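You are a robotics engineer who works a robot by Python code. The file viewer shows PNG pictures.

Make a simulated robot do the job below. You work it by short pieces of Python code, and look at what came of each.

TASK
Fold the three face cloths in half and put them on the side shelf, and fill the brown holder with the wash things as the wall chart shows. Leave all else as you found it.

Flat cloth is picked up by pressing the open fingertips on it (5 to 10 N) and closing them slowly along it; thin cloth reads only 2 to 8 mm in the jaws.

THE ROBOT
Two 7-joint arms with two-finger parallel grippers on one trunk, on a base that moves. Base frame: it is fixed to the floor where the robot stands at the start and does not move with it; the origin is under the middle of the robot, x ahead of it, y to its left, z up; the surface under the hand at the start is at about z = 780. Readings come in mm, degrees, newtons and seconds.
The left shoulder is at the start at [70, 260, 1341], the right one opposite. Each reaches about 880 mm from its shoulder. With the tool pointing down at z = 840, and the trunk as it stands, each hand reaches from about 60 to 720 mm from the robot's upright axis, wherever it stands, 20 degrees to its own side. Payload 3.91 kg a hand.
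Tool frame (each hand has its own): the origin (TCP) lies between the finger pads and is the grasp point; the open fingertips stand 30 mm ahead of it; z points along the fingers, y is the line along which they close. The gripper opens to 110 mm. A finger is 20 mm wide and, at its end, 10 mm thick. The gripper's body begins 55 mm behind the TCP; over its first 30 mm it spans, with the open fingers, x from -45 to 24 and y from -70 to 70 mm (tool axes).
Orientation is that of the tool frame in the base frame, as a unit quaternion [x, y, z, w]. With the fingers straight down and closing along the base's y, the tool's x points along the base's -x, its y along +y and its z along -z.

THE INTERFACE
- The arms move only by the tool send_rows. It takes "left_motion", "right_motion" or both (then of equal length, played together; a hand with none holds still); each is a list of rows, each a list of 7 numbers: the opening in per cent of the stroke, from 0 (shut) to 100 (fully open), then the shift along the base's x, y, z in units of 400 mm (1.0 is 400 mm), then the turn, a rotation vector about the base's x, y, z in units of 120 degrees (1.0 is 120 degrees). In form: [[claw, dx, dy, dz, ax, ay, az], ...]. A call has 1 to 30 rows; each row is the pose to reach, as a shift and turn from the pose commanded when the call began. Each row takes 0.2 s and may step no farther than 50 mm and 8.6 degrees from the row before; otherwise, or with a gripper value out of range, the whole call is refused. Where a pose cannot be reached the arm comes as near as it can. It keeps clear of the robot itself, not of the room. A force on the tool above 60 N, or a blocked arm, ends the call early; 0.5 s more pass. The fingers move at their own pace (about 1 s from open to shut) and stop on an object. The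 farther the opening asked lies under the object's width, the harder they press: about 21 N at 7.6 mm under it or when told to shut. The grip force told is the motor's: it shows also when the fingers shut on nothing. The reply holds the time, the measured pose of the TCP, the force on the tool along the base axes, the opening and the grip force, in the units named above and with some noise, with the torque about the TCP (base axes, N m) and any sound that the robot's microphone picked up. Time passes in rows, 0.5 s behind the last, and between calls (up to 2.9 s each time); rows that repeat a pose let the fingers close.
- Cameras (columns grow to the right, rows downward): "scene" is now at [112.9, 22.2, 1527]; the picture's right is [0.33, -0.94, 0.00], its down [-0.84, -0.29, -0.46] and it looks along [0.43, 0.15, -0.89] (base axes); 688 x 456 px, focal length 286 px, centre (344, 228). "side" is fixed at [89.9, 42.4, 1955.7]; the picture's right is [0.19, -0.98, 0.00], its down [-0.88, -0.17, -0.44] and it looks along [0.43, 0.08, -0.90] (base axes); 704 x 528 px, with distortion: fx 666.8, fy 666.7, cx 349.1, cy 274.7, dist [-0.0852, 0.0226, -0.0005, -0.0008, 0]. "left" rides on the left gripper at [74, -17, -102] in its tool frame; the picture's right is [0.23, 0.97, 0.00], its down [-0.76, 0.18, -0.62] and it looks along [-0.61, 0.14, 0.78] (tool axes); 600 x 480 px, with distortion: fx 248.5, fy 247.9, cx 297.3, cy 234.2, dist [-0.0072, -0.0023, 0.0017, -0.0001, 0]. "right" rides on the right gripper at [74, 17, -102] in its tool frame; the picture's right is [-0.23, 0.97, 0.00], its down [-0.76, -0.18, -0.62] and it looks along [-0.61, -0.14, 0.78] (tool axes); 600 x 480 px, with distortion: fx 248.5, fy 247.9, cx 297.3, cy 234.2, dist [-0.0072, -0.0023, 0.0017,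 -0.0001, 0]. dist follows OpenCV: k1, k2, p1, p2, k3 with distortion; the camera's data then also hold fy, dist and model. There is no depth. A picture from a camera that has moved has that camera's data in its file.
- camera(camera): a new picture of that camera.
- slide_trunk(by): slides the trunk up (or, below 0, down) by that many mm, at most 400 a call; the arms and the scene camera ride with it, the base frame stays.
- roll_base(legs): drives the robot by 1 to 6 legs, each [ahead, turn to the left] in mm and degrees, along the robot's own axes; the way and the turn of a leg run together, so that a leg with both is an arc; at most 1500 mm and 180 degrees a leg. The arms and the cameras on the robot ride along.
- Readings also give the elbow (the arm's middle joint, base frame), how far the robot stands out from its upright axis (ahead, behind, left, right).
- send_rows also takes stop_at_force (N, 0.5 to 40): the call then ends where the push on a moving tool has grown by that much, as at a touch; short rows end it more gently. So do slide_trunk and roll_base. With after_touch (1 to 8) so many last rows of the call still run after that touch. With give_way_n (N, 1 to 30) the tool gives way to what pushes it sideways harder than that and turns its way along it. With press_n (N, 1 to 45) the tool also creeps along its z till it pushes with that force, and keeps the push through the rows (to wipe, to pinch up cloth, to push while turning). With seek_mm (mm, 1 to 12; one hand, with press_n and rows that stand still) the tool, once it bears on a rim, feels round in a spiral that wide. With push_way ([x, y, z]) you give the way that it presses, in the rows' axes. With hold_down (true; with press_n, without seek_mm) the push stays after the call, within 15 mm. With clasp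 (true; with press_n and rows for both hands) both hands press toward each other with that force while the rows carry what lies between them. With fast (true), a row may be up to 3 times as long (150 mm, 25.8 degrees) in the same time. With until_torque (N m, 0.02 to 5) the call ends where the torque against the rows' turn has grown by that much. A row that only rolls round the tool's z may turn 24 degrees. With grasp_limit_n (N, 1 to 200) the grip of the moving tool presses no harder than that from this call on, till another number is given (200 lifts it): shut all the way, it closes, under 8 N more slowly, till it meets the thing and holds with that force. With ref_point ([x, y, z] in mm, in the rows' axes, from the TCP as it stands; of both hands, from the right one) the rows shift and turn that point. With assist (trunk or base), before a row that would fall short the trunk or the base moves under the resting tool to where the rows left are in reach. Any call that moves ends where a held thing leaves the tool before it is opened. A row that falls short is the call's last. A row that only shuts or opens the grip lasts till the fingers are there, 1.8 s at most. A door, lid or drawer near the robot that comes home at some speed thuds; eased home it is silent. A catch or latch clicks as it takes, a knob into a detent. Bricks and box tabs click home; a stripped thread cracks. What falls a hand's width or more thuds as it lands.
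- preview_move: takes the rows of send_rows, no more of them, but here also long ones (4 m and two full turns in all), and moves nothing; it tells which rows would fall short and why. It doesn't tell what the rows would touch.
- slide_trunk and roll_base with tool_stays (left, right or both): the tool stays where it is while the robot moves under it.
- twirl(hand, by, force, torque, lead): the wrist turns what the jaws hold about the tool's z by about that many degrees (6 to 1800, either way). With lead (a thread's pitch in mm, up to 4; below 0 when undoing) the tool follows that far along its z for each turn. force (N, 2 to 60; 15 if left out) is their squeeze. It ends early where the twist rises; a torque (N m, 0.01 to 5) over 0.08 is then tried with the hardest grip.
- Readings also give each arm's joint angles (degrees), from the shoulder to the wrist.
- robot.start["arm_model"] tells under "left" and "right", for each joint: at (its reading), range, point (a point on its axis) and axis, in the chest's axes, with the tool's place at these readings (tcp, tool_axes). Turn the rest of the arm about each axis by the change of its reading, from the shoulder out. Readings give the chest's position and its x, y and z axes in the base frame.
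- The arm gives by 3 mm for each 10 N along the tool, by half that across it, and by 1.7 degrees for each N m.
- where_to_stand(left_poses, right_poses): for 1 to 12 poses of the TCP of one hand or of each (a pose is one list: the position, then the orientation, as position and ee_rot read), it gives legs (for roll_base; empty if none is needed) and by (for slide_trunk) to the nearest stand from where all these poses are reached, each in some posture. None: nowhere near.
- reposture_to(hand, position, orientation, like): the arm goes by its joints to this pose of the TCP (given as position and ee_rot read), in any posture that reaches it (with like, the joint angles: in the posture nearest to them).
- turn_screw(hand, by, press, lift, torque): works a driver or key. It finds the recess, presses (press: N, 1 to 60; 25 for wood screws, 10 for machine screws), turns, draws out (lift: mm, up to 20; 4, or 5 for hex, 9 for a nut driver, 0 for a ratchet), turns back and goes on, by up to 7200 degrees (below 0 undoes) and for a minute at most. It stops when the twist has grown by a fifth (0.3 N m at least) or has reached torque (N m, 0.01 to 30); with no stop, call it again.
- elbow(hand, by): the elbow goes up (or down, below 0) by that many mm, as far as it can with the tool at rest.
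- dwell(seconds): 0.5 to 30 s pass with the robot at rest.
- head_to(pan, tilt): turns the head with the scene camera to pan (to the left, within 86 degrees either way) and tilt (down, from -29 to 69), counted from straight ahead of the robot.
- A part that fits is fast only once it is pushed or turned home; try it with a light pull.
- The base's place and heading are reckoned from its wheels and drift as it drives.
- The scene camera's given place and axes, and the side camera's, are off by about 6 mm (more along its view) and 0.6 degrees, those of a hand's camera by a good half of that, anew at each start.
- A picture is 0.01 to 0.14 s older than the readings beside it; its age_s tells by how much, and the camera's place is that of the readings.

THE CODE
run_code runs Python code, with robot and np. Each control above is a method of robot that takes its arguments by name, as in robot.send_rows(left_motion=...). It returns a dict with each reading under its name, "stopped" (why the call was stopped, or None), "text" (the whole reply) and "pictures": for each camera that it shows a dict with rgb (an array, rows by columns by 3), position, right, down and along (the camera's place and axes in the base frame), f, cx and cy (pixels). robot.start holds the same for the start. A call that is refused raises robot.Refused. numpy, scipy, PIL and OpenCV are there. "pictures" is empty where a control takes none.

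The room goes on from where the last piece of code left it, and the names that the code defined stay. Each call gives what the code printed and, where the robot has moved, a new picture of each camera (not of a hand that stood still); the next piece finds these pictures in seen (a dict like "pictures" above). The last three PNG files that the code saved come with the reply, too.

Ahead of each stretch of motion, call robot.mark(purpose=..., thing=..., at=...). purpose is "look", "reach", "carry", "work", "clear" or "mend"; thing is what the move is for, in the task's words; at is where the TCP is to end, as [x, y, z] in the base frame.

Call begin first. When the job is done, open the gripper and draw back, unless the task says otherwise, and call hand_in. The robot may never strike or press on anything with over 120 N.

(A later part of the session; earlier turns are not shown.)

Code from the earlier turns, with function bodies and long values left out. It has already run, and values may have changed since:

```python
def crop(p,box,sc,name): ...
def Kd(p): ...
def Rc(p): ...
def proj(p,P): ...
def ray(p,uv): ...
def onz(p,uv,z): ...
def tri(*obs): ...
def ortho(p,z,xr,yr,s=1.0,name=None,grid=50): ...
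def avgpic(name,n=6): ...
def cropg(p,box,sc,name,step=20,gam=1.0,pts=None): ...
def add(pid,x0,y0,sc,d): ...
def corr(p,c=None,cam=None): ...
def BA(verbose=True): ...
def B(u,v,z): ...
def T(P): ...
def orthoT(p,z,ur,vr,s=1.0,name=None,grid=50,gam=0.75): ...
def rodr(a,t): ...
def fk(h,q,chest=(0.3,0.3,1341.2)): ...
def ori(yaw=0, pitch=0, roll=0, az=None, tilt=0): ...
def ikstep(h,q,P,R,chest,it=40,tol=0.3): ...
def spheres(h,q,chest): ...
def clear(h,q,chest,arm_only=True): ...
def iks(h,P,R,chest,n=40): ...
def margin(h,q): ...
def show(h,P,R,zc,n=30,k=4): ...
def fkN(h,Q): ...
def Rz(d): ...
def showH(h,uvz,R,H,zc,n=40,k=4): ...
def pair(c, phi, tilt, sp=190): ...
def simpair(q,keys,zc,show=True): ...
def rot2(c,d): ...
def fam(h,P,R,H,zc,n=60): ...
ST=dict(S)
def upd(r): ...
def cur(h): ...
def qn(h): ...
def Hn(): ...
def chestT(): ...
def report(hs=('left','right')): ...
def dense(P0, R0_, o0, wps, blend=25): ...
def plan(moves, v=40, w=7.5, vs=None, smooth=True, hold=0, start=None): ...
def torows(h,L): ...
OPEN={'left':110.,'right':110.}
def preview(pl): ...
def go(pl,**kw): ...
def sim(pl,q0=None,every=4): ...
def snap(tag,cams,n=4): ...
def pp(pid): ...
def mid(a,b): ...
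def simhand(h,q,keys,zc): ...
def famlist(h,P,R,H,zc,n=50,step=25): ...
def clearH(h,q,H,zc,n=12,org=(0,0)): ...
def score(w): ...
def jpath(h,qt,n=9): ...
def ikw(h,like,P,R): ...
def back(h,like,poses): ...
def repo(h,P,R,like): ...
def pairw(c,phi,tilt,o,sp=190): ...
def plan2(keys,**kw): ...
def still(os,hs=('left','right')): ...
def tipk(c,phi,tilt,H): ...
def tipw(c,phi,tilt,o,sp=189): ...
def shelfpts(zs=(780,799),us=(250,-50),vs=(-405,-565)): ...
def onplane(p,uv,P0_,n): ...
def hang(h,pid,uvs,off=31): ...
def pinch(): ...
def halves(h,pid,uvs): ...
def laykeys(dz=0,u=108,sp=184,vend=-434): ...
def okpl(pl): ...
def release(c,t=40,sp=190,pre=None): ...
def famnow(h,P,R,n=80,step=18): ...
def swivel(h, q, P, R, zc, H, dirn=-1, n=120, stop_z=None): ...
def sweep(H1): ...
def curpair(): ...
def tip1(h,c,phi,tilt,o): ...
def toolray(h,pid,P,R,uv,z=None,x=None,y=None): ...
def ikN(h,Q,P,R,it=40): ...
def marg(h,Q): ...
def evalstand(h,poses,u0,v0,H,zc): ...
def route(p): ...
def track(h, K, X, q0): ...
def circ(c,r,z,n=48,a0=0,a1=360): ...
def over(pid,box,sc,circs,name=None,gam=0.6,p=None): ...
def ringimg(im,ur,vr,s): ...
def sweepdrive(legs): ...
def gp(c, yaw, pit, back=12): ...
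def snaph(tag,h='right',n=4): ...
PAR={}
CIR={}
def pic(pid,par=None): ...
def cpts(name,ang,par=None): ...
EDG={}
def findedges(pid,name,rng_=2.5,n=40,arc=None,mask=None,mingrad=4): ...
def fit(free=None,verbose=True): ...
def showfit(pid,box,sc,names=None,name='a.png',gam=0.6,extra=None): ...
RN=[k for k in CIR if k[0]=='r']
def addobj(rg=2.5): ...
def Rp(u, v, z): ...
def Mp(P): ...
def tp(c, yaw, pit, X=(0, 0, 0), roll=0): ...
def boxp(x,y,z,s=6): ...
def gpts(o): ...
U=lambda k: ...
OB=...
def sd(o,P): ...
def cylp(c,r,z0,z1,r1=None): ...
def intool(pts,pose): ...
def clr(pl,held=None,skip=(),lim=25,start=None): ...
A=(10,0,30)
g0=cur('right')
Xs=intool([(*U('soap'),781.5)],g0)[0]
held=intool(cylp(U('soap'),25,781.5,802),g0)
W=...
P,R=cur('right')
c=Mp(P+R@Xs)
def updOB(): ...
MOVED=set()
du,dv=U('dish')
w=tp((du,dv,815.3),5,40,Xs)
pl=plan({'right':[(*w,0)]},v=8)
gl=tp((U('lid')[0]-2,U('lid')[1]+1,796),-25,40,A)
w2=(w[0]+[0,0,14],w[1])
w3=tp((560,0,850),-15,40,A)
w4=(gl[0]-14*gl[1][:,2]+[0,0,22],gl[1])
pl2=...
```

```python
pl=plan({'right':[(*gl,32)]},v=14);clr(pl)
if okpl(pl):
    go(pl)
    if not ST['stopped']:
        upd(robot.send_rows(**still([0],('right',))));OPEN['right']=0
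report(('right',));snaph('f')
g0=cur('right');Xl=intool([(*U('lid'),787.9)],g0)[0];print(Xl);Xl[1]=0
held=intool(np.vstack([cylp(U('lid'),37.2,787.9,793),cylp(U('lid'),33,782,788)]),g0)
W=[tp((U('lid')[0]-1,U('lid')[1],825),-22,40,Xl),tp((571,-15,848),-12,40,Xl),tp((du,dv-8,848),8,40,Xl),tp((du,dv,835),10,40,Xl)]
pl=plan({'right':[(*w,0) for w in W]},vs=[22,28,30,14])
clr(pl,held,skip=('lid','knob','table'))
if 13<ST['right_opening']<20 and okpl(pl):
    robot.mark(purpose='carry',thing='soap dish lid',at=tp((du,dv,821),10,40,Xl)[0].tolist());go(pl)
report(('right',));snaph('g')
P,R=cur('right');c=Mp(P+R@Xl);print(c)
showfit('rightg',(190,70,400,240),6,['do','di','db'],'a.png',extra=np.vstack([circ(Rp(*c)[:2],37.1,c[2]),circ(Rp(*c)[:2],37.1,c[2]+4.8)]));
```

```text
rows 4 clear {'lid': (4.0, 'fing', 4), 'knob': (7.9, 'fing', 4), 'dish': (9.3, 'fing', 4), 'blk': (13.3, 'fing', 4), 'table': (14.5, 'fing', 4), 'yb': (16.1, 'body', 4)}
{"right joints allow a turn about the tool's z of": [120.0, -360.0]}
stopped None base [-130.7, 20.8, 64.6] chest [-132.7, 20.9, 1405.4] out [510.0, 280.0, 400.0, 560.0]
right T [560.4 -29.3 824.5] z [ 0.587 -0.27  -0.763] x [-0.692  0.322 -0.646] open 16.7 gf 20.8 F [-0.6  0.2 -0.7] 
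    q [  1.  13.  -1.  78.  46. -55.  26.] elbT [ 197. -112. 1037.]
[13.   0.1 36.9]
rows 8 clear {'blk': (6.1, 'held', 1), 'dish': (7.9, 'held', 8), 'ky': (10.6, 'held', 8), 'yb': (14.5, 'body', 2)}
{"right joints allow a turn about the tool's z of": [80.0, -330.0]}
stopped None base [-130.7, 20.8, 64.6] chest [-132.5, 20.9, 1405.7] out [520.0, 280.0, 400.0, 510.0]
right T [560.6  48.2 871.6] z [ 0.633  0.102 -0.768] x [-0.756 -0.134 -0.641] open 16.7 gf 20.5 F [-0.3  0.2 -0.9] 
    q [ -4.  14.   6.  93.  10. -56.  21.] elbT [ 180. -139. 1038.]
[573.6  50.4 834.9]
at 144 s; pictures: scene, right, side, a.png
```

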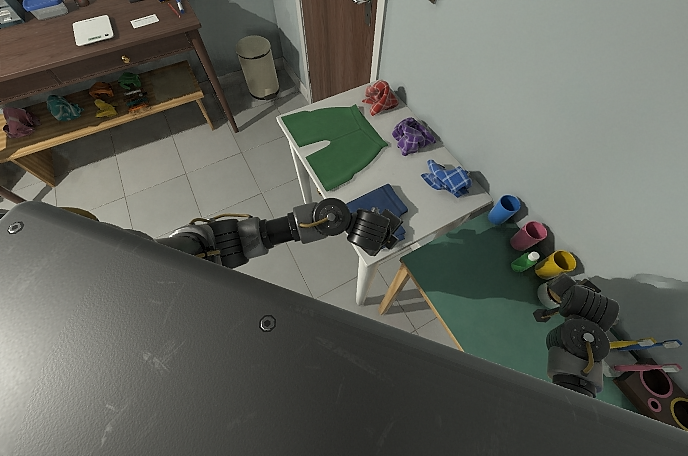

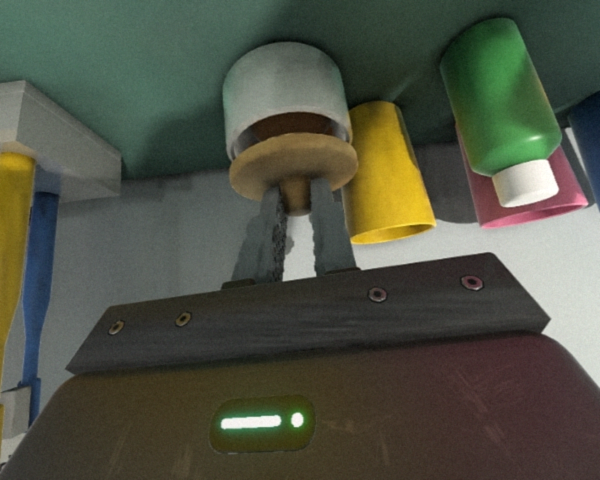

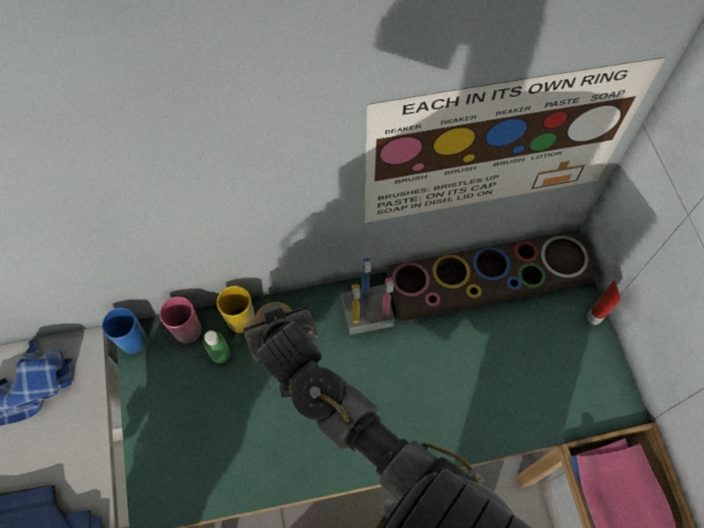

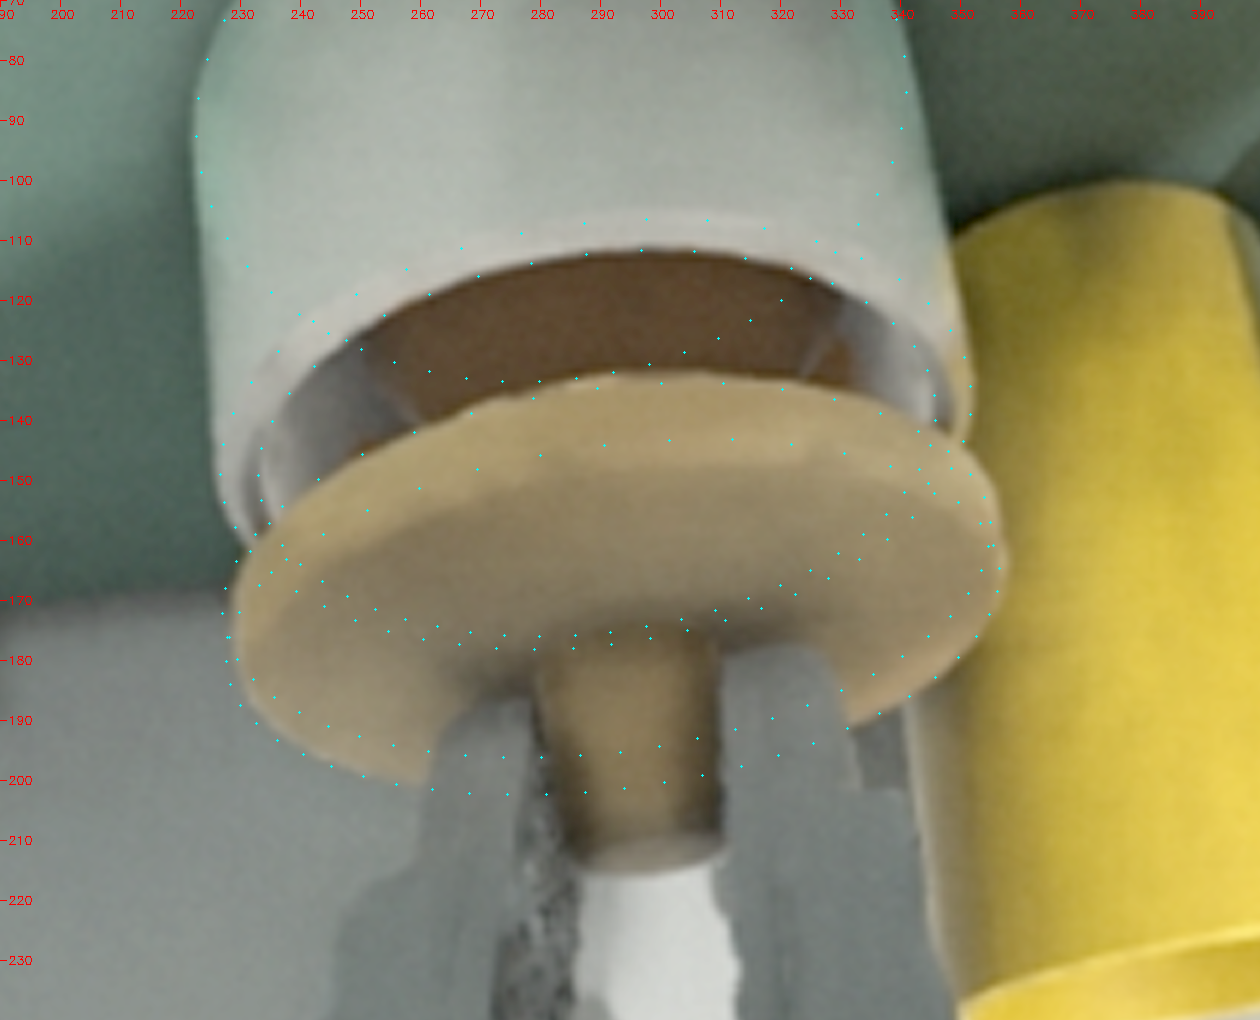

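```python
w=tp((du-0.2,dv-0.1,818.5),10,40,Xl)
pl=plan({'right':[(*w,0)]},v=4,smooth=False)
if okpl(pl): go(pl,stop_at_force=3)
report(('right',));snaph('h')
P,R=cur('right');c=Mp(P+R@Xl);print(c)
showfit('righth',(190,70,400,240),6,['do','db'],'a.png');
```

```text
{"right joints allow a turn about the tool's z of": [80.0, -330.0], 'stopped in row 5 (right hand)': "the force on the tool changed by as much as was asked; the commanded pose now lies on the row's line, as far along as the tool got"}
STOPPED stopped in row 5 (right hand): the force on the tool changed by as much as was asked; the commanded pose now lies on the row's line, as far along as the tool got
stopped stopped in row 5 (right hand): the force on the tool changed by as much as was asked; the commanded pose now lies on the row's line, as far along as the tool got base [-130.7, 20.8, 64.6] chest [-132.7, 20.8, 1405.7] out [520.0, 280.0, 400.0, 510.0]
right T [560.6  48.3 857.6] z [ 0.636  0.115 -0.763] x [-0.751 -0.136 -0.646] open 16.7 gf 21.2 F [0.1 0.4 0.2] 
    q [ -4.  13.   7.  91.   9. -52.  21.] elbT [ 178. -137. 1037.]
[573.9  51.  821. ]
at 146 s; pictures: scene, right, side, a.png
```

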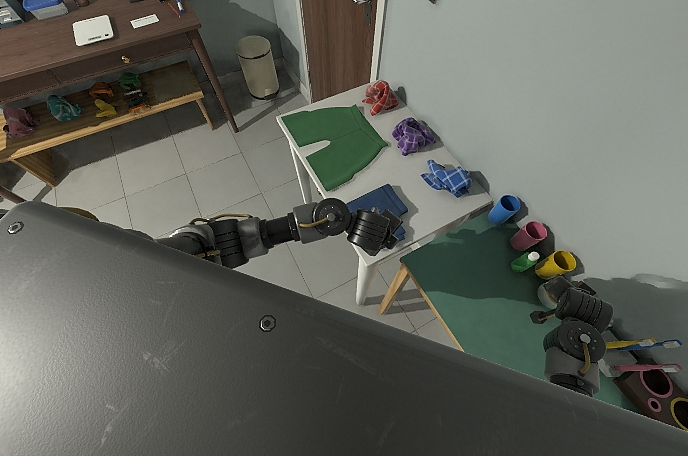

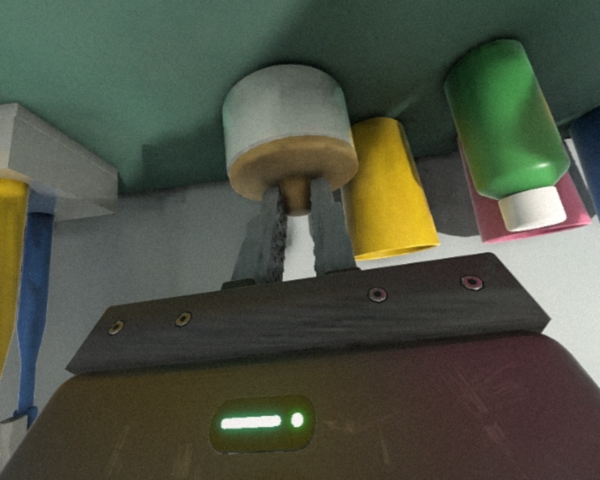

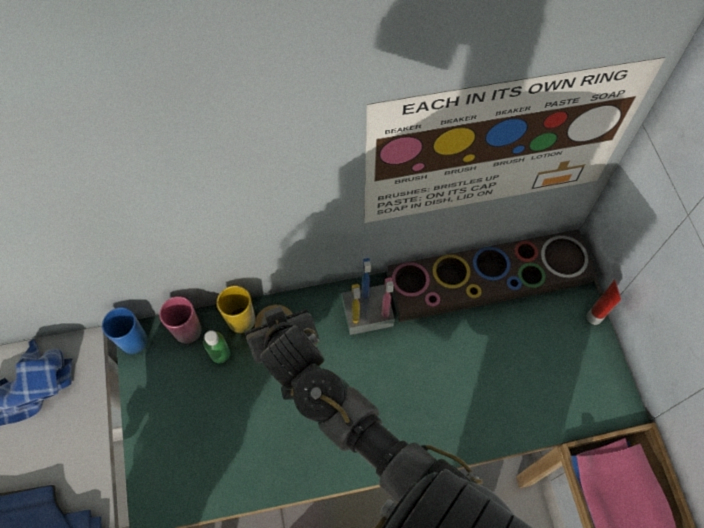

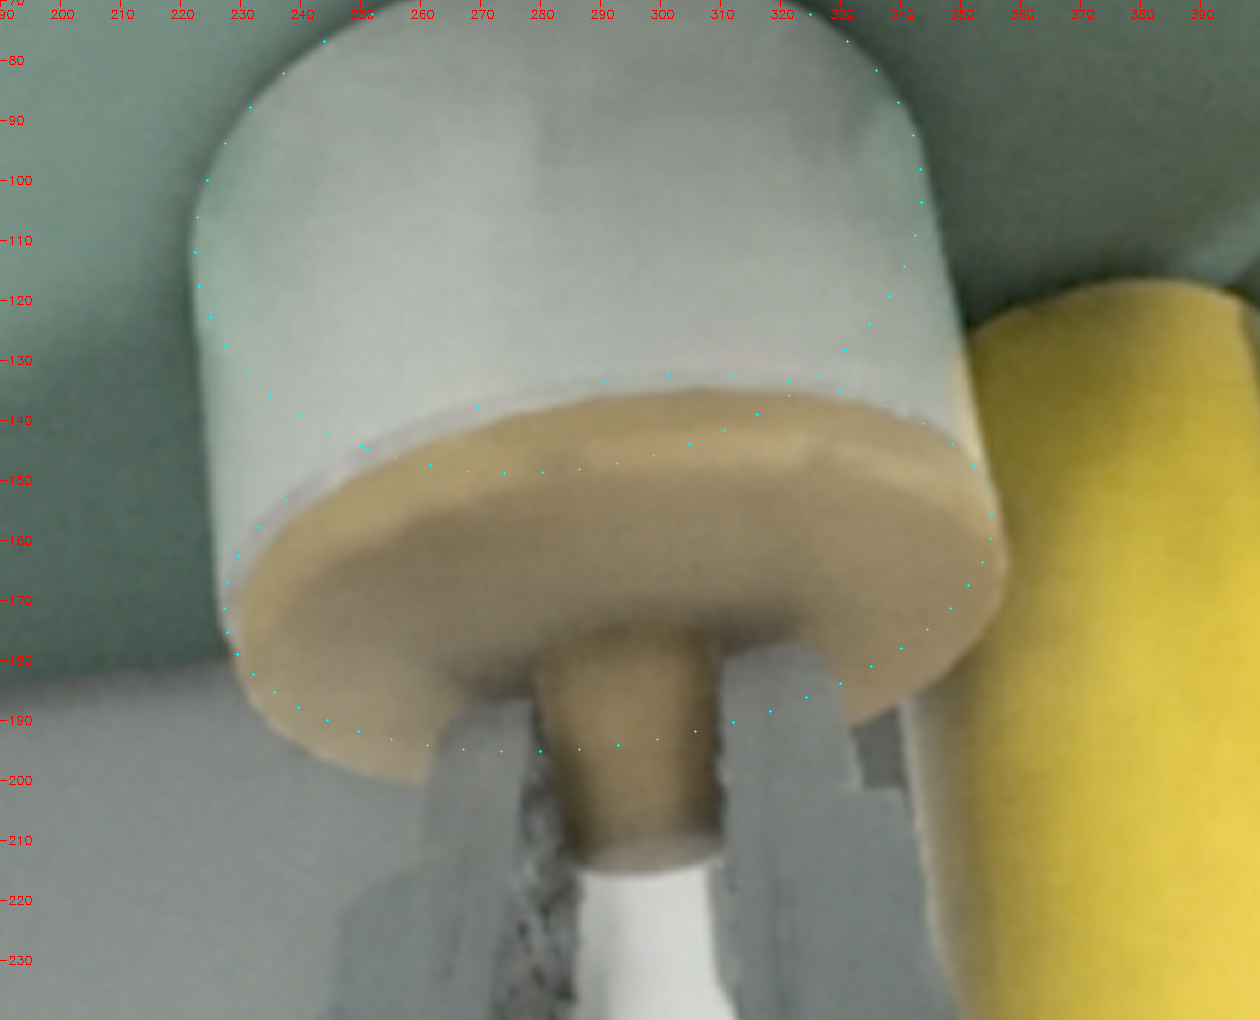

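```python
MOVED|={'lid','knob'};OB['lid']=('c',U('dish'),37.2,821,826);OB['knob']=('c',U('dish'),8.6,821,846)
gd=tp((du-3.5,dv-0.9,799.5),15,40,A)
P,R=cur('right')
pl=plan({'right':[(P,R,60),(P+[0,0,1],ori(13,40),90),(*gd,88)]},vs=[10,10,12],smooth=False)
clr(pl,lim=15)
Xd=intool([(du,dv,782)],gd)[0];print(Xd)
held=intool(np.vstack([cylp((du,dv),37.2,782,826),cylp((du,dv),8.6,826,846)]),gd)
wu,wv=U('rw')
for yaw in(-25,-30,-35,-40,-45):
    w=tp((wu,wv,805),yaw,40,Xd);print(yaw);clr({'right':[(*w,84)]},start=w,skip=('dish','lid','knob'),lim=40)
def Wd(yaw): return [tp((566,49,797),15,40,Xd),tp((500,10,825),8,40,Xd),tp((485,-130,838),-8,40,Xd),tp((520,-330,845),-22,40,Xd),tp((wu-12,wv+18,842),yaw,40,Xd),tp((wu,wv,828),yaw,40,Xd)]
pl2=plan({'right':[(*w,74) for w in Wd(-35)]},vs=[16,32,42,42,36,14],start={'right':(*gd,74)})
clr(pl2,held,skip=('dish','lid','knob','table'),start=gd,lim=40)
q=sim(pl);sim(pl2,q0=q);print(okpl({'right':pl['right']+pl2['right']}))
```

```text
rows 6 clear {'lid': (2.2, 'fing', 1), 'knob': (5.1, 'fing', 1), 'dish': (6.8, 'fing', 6), 'ky': (8.9, 'fing', 3)}
[18.5 -0.1 45.7]
-25
rows 1 clear {'wallR': (1.1, 'fing', 1), 'tube': (2.7, 'body', 1), 'hold': (6.5, 'fing', 1), 'wallB': (23.8, 'fing', 1)}
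-30
rows 1 clear {'wallR': (3.2, 'fing', 1), 'hold': (6.5, 'fing', 1), 'tube': (11.3, 'body', 1), 'wallB': (20.2, 'fing', 1)}
-35
rows 1 clear {'wallR': (4.8, 'fing', 1), 'hold': (6.5, 'fing', 1), 'wallB': (16.8, 'fing', 1), 'tube': (19.2, 'body', 1)}
-40
rows 1 clear {'hold': (6.5, 'fing', 1), 'wallR': (6.8, 'fing', 1), 'wallB': (13.8, 'fing', 1), 'tube': (26.5, 'body', 1)}
-45
rows 1 clear {'hold': (6.5, 'fing', 1), 'wallR': (9.1, 'fing', 1), 'wallB': (11.0, 'fing', 1), 'tube': (30.3, 'fing', 1)}
rows 20 clear {'wallR': (8.9, 'fing', 20), 'ky': (11.3, 'held', 1), 'hold': (12.0, 'held', 20), 'wallB': (19.6, 'held', 20), 'tube': (20.0, 'body', 20), 'pb': (20.1, 'held', 9), 'yb': (21.3, 'held', 7), 'blk': (21.8, 'held', 6)}
sim right 6 rows; end [ -4.  13.   9.  85.   2. -46.  22.] min wall,tab,body,err,marg [143.  94. 140.   0.  36.] elbT [ 293. -212. 1037.]
sim right 20 rows; end [-20.  39.  53.  50. -19. -31.  52.] min wall,tab,body,err,marg [ 73. 101. 127.   0.  34.] elbT [ 340. -393. 1140.]
True
at 146 s; pictures: scene, side
```

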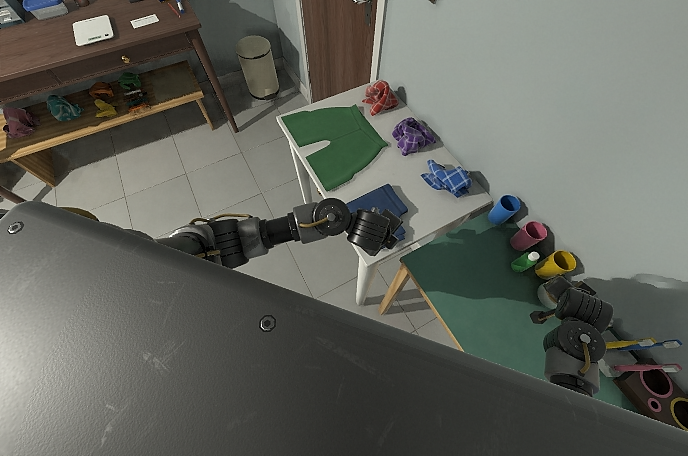

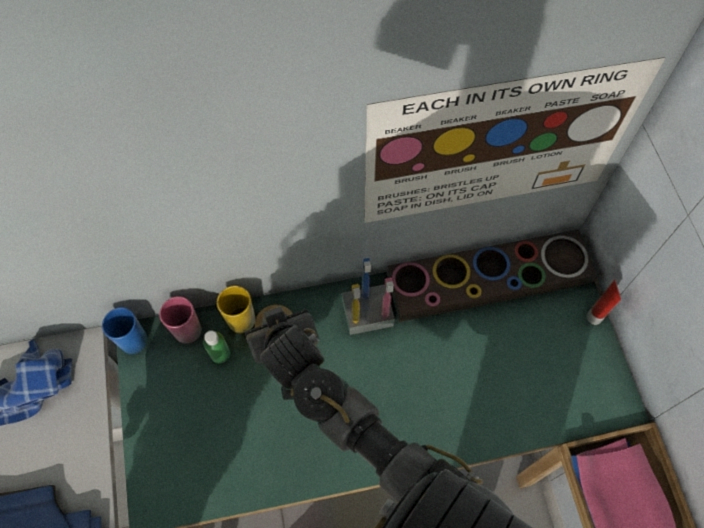

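```python
robot.mark(purpose='reach',thing='soap dish',at=gd[0].tolist())
upd(robot.send_rows(**still([88],('right',))));OPEN['right']=88
print(ST['right_opening'])
pl=plan({'right':[(*gd,88)]},v=12)
clr(pl,lim=15)
if ST['right_opening']>85 and okpl(pl):
    go(pl)
    if not ST['stopped']:
        upd(robot.send_rows(**still([0],('right',))));OPEN['right']=0
report(('right',));snaph('i')
showfit('righti',(180,100,410,280),6,['do','db'],'a.png');
```

```text
88.1
rows 4 clear {'lid': (6.6, 'fing', 1), 'dish': (6.9, 'fing', 3), 'ky': (8.6, 'fing', 1)}
{"right joints allow a turn about the tool's z of": [90.0, -320.0]}
stopped None base [-130.7, 20.8, 64.6] chest [-132.4, 20.8, 1405.7] out [530.0, 280.0, 400.0, 520.0]
right T [559.6  46.9 828.8] z [ 0.623  0.166 -0.764] x [-0.739 -0.196 -0.645] open 73.4 gf 20.9 F [ 1.  -0.6  0.2] 
    q [ -4.  14.   8.  85.   2. -46.  22.] elbT [ 179. -140. 1038.]
at 149 s; pictures: scene, right, side, a.png
```

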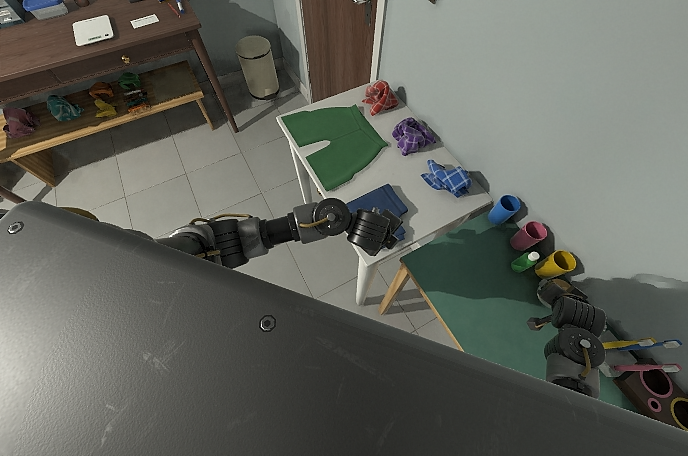

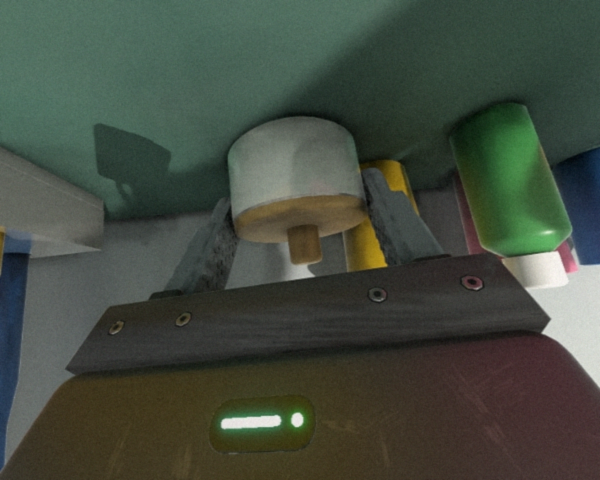

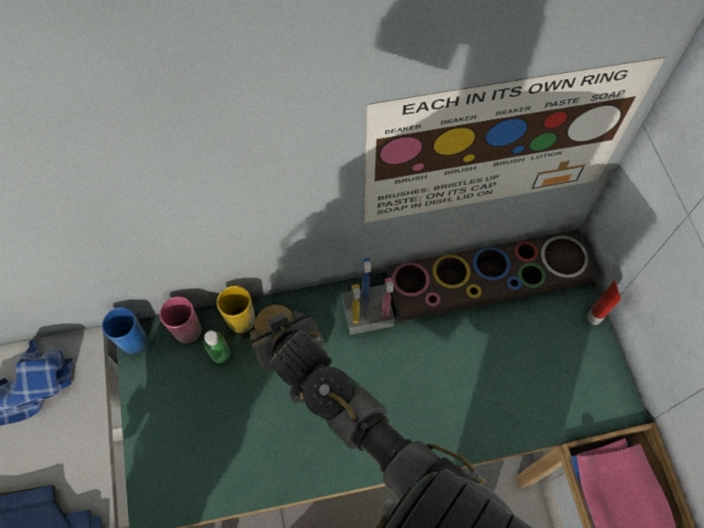

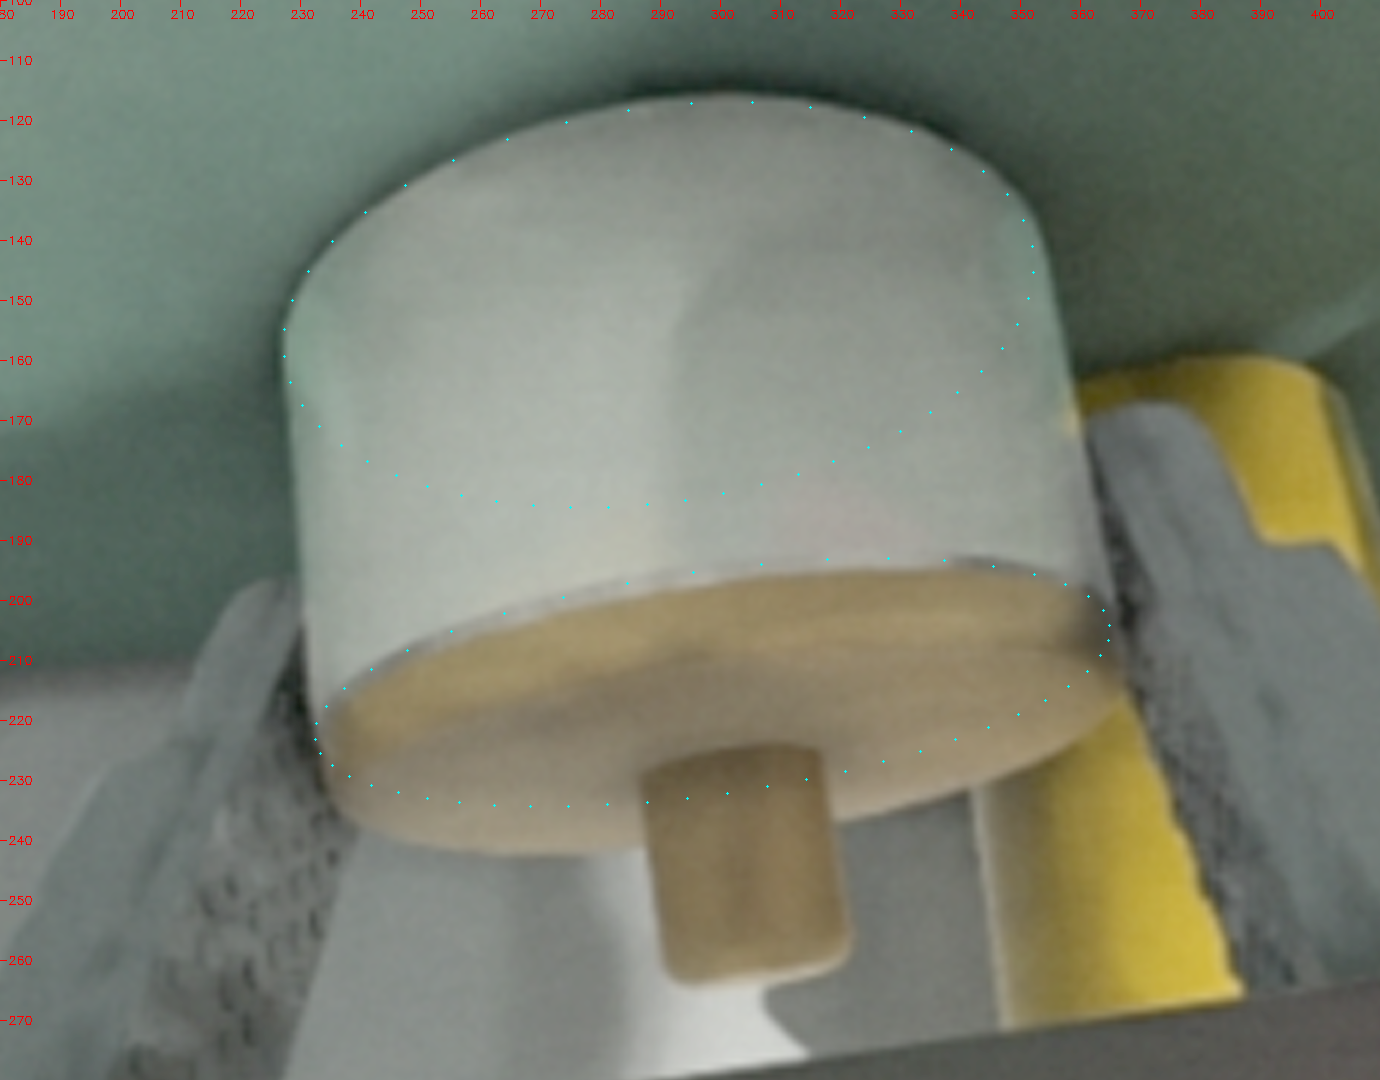

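```python
g0=cur('right');Xd=intool([(du-0.3,dv,782)],g0)[0];print(Xd);Xd[1]=0.2
W=Wd(-45);W[3]=tp((525,-335,850),-26,40,Xd)
pl=plan({'right':[(*w,0) for w in W[:4]]},vs=[16,32,42,42])
clr(pl,held,skip=('dish','lid','knob','table'))
if okpl(pl):
    robot.mark(purpose='carry',thing='soap dish',at=tp((wu,wv,805),-45,40,Xd)[0].tolist());go(pl)
report(('right',));snaph('j')
for k in('dish','lid','knob'): OB.pop(k)
showfit('rightj',(150,0,600,260),3.4,RN,'a.png');
```

```text
[18.9  0.1 45.3]
rows 13 clear {'ky': (11.1, 'held', 1), 'pb': (19.1, 'held', 9), 'yb': (20.9, 'held', 7), 'blk': (21.5, 'held', 6)}
{"right joints allow a turn about the tool's z of": [300.0, -310.0]}
stopped None base [-130.7, 20.8, 64.6] chest [-132.2, 20.6, 1405.9] out [510.0, 280.0, 400.0, 760.0]
right T [ 510.6 -329.4  896.7] z [ 0.579 -0.275 -0.767] x [-0.694  0.328 -0.641] open 73.4 gf 21.4 F [-0.1  0.3 -2.3] 
    q [-28.  18.  48.  97. -16. -52.  52.] elbT [  94. -277. 1085.]
at 152 s; pictures: scene, right, side, a.png
```

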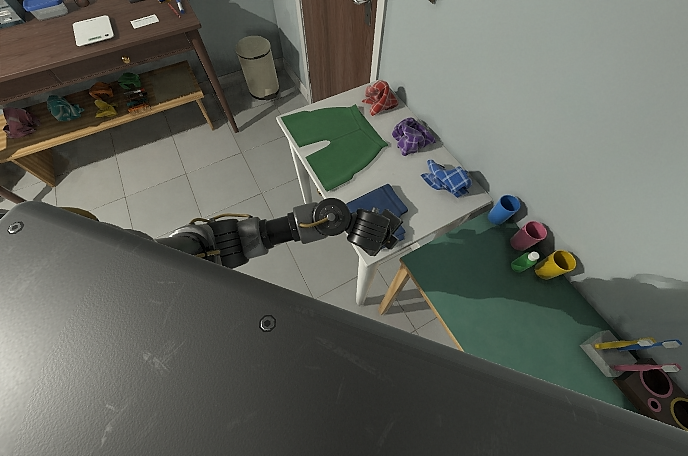

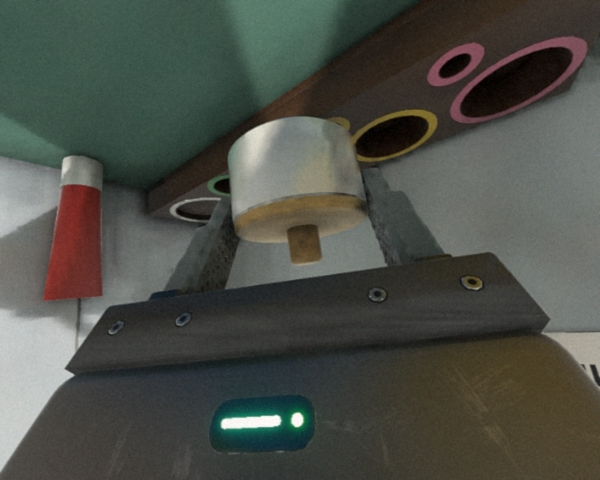

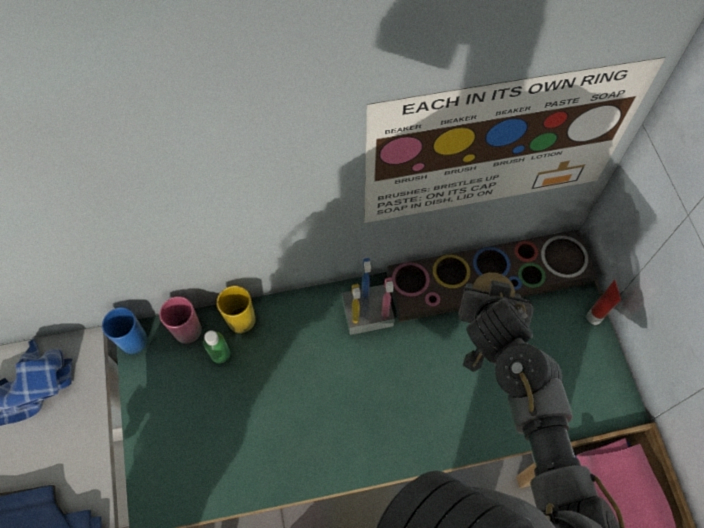

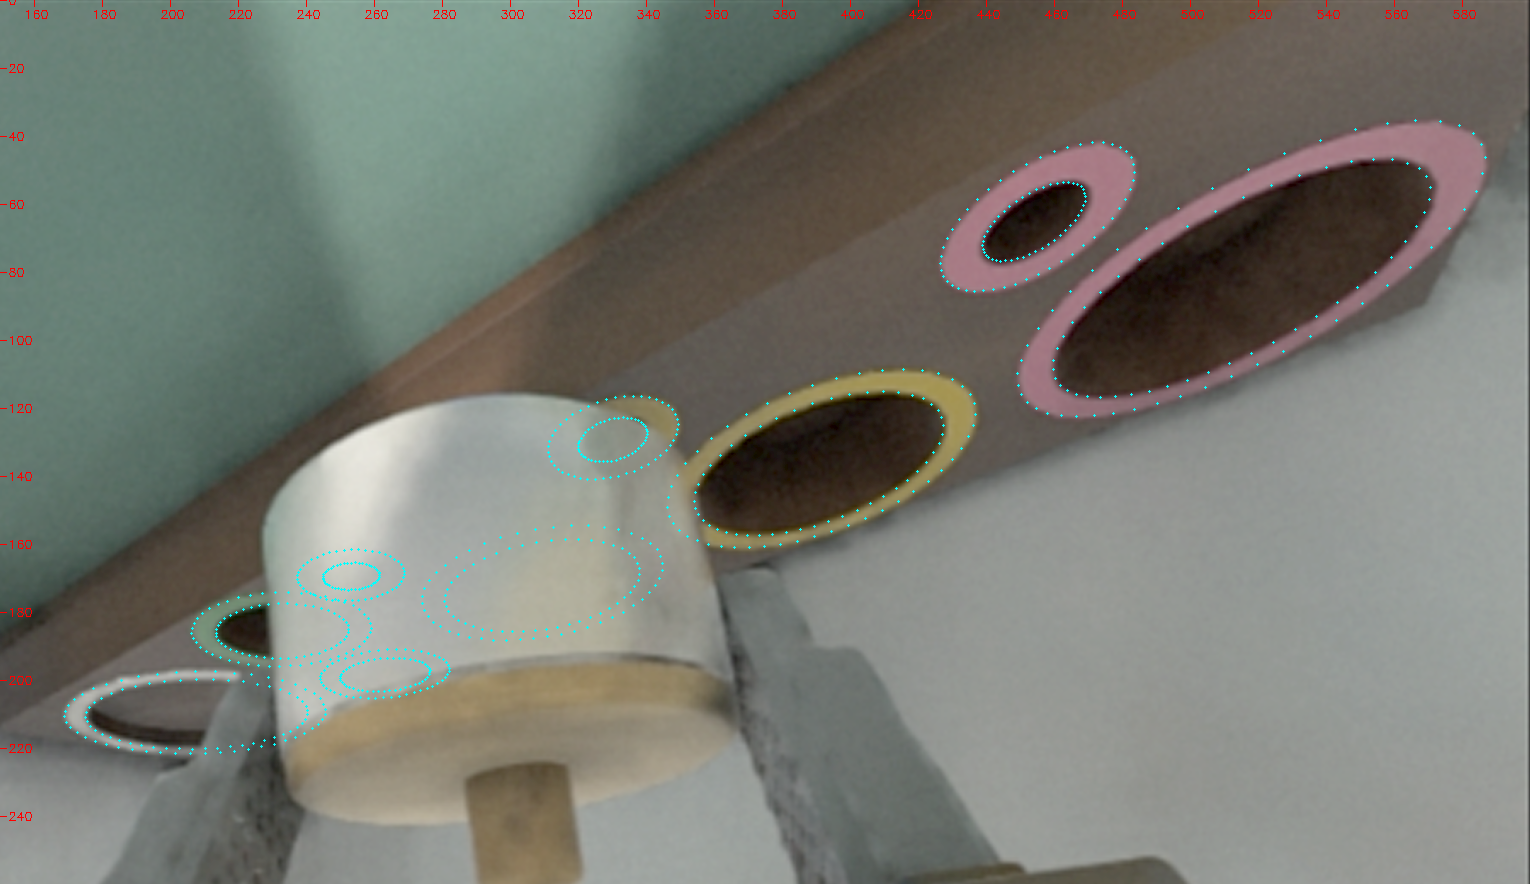

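```python
m=lambda x,y:(x>362) or (x<205 and y>195) or (x<226 and y<196)
for n in ['rpi','rpo','rpsi','rpso','ryi','ryo','rgi','rgo','rwi','rwo']: findedges('rightj',n,rng_=2,n=32,mask=m)
fit();updOB();wu,wv=U('rw');print(wu,wv)
W=[tp((wu-22,wv+40,848),-42,40,Xd),tp((wu-2,wv+3,836),-45,40,Xd),tp((wu,wv,826),-45,40,Xd)]
pl=plan({'right':[(*w,0) for w in W]},vs=[36,26,12])
clr({'right':[(p,r,74) for p,r,o in pl['right']]},held,skip=('table',),lim=40);sim(pl)
if okpl(pl): go(pl)
report(('right',));snaph('k')
P,R=cur('right');c=Mp(P+R@Xd);print(c)
showfit('rightk',(180,70,420,250),6,RN,'a.png',extra=np.vstack([circ(c[:2],37,c[2]),circ(c[:2],37,c[2]+38.7)]));
```

```text
scene [ 2.01  1.25 -4.35  0.04 -0.25  0.21]
side [ 1.31  1.32  2.34 -0.19  0.52  0.08]
left [ 1.83 -0.72  2.36  0.11 -0.27 -0.  ]
right [ 1.62 -0.32  0.35 -0.15  0.44  0.66]
{'d1_0': np.float64(0.76), 'd1_1': np.float64(-3.17), 'd1_2': np.float64(0.32), 'd4_0': np.float64(0.61), 'd4_1': np.float64(0.91), 'd4_2': np.float64(-0.11)} {'R_g': np.float64(26.3), 'R_k': np.float64(35.7), 'R_r': np.float64(22.9), 'R_s': np.float64(14.2), 'R_w': np.float64(45.9), 'Rd': np.float64(37.0), 'Rk': np.float64(29.0), 'Rkn': np.float64(8.6), 'Rl': np.float64(37.1), 'Rlc': np.float64(11.1), 'Rs': np.float64(24.2), 'r_g': np.float64(19.5), 'r_k': np.float64(29.2), 'r_r': np.float64(15.9), 'r_s': np.float64(7.7), 'r_w': np.float64(39.1), 'rd': np.float64(33.7), 'zd': np.float64(820.5), 'zh': np.float64(816.3), 'zk': np.float64(872.1), 'zkn': np.float64(812.4), 'zl': np.float64(792.5), 'zl0': np.float64(787.6), 'zlc': np.float64(873.9), 'zs': np.float64(800.3), 'zt': np.float64(782.4)}
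{'sideb': 0.11, 'right0': 0.14, 'right2': 0.13, 'right3': 0.11, 'left3': 0.15, 'scene1': 0.13, 'scene4': 0.12, 'sceneb': 0.15, 'rightb': 0.47, 'rightd': 0.19, 'rightj': 0.17, 'scene0': 0.17, 'left0': 0.14, 'side0': 0.21, 'right1': 0.26, 'left1': 0.15, 'left2': 0.15, 'side2': 0.26, 'left': 1.51}
600.6496141332951 -517.9554377711983
rows 8 clear {'hold': (9.9, 'held', 8), 'wallR': (12.1, 'fing', 8), 'wallB': (14.0, 'fing', 8), 'tube': (33.0, 'body', 8)}
sim right 8 rows; end [-16.  38.  53.  51. -11. -39.  52.] min wall,tab,body,err,marg [ 86. 139. 166.   0.  39.] elbT [ 349. -374. 1127.]
{"right joints allow a turn about the tool's z of": [270.0, -340.0]}
stopped None base [-130.7, 20.8, 64.6] chest [-132.0, 20.6, 1405.6] out [510.0, 280.0, 400.0, 930.0]
right T [ 587.3 -507.1  872.3] z [ 0.452 -0.461 -0.764] x [-0.537  0.543 -0.646] open 73.4 gf 21.3 F [-0.1 -0.1 -2.6] 
    q [-15.  37.  53.  51. -11. -39.  52.] elbT [ 235. -301. 1126.]
[ 600.1 -517.4  825.5]
at 154 s; pictures: scene, right, side, a.png
```

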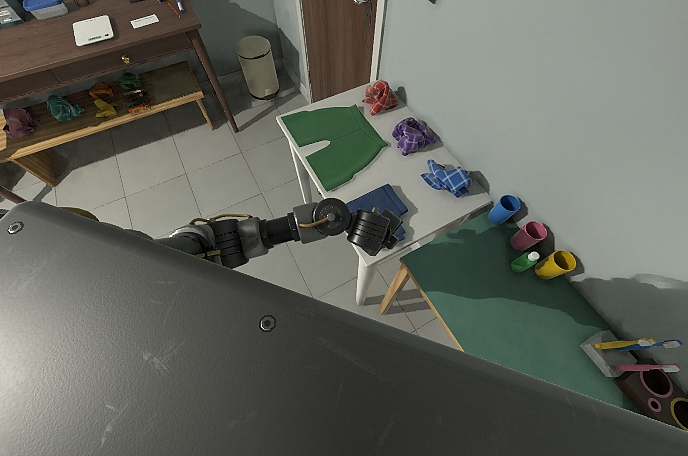

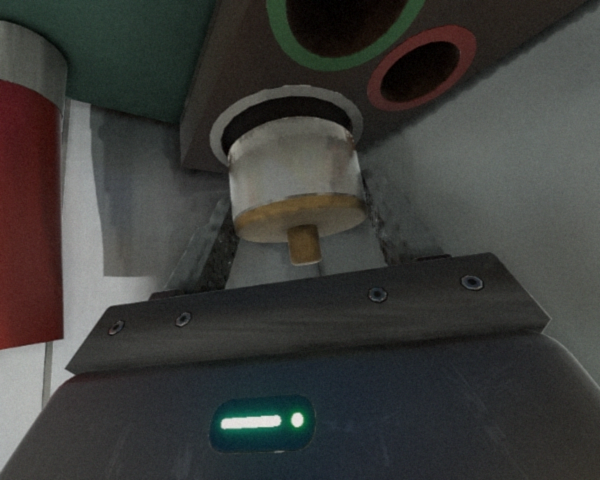

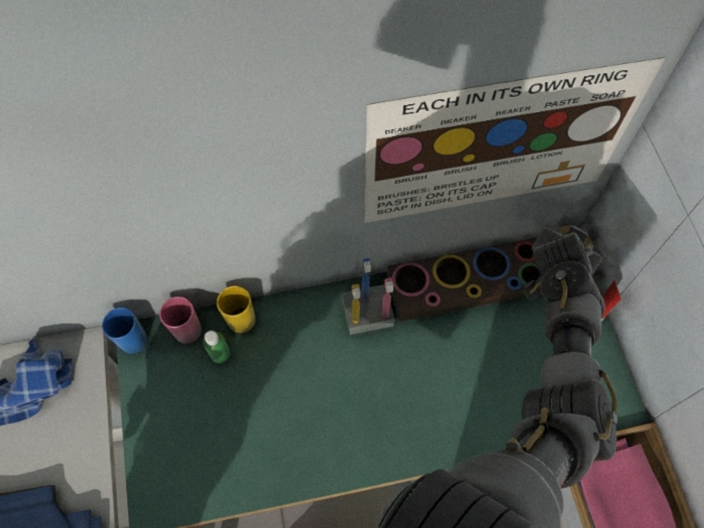

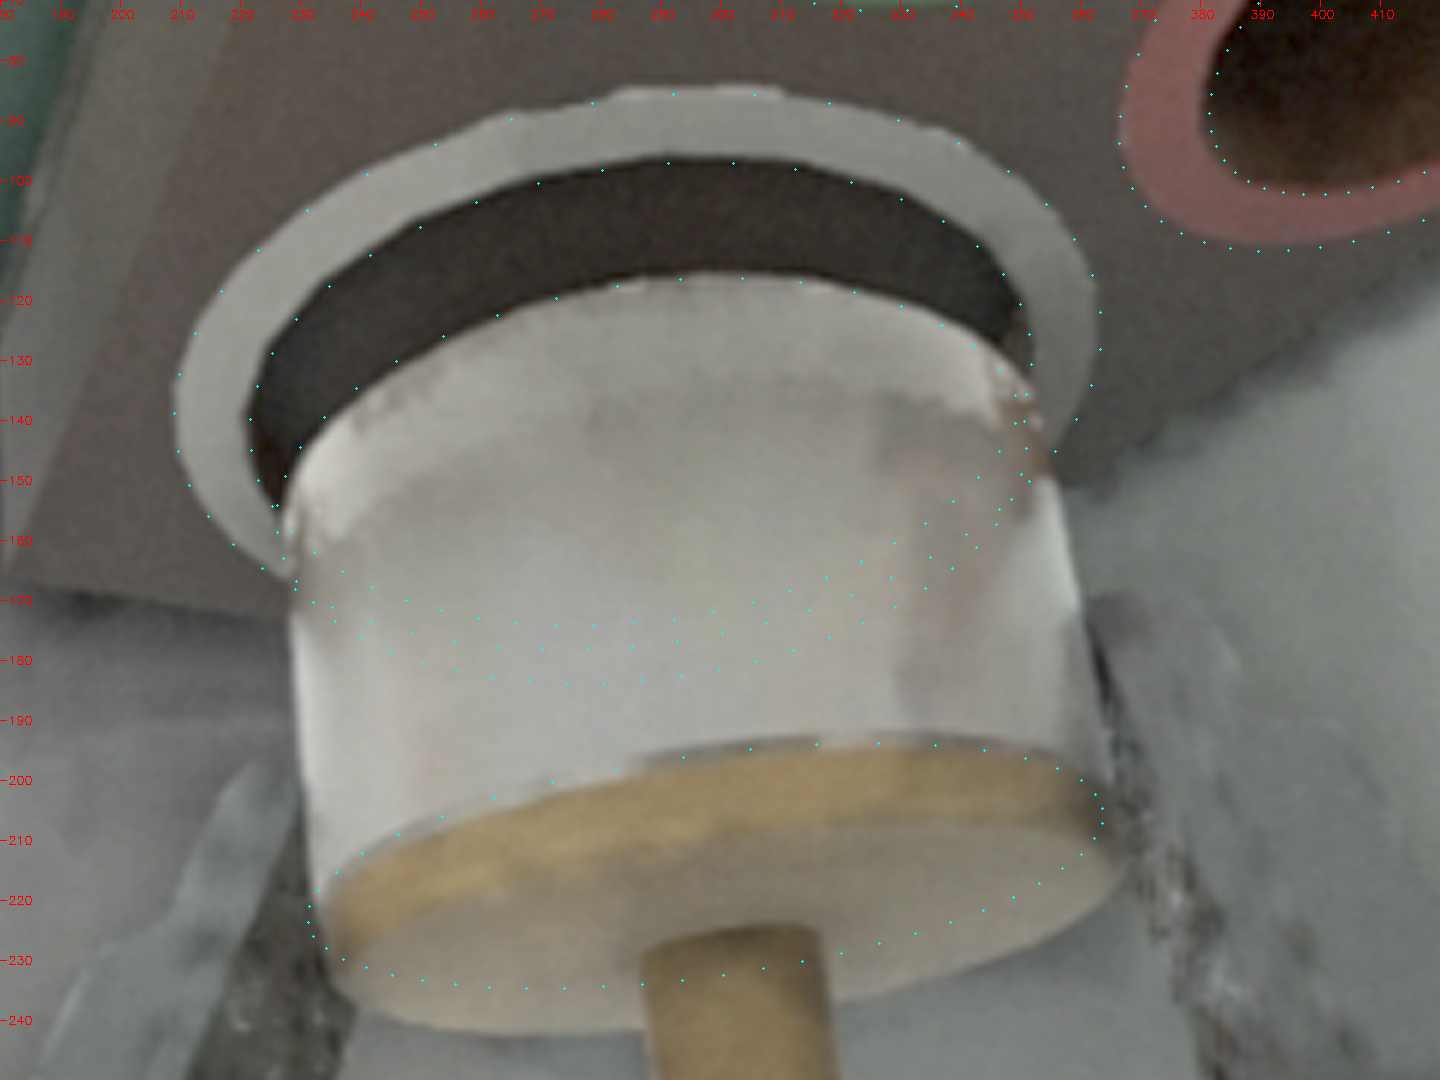

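```python
w=tp((wu-0.2,wv-0.2,802),-45,40,Xd)
pl=plan({'right':[(*w,0)]},v=4,smooth=False)
if okpl(pl): go(pl,stop_at_force=4)
report(('right',));snaph('l')
P,R=cur('right');c=Mp(P+R@Xd);print(c)
showfit('rightl',(180,90,420,270),6,['rwi','rwo'],'a.png');
```

```text
{"right joints allow a turn about the tool's z of": [260.0, -360.0], 'stopped in row 6 (right hand)': "the force on the tool changed by as much as was asked; the commanded pose now lies on the row's line, as far along as the tool got"}
STOPPED stopped in row 6 (right hand): the force on the tool changed by as much as was asked; the commanded pose now lies on the row's line, as far along as the tool got
stopped stopped in row 6 (right hand): the force on the tool changed by as much as was asked; the commanded pose now lies on the row's line, as far along as the tool got base [-130.7, 20.8, 64.6] chest [-131.7, 20.3, 1405.5] out [510.0, 280.0, 400.0, 930.0]
right T [ 587.6 -507.9  856.3] z [ 0.458 -0.457 -0.763] x [-0.54   0.538 -0.647] open 73.4 gf 20.7 F [ 0.1 -0.2 -1.4] 
    q [-14.  38.  52.  46.  -9. -35.  51.] elbT [ 244. -296. 1126.]
[ 600.6 -518.1  809.5]
at 156 s; pictures: scene, right, side, a.png
```

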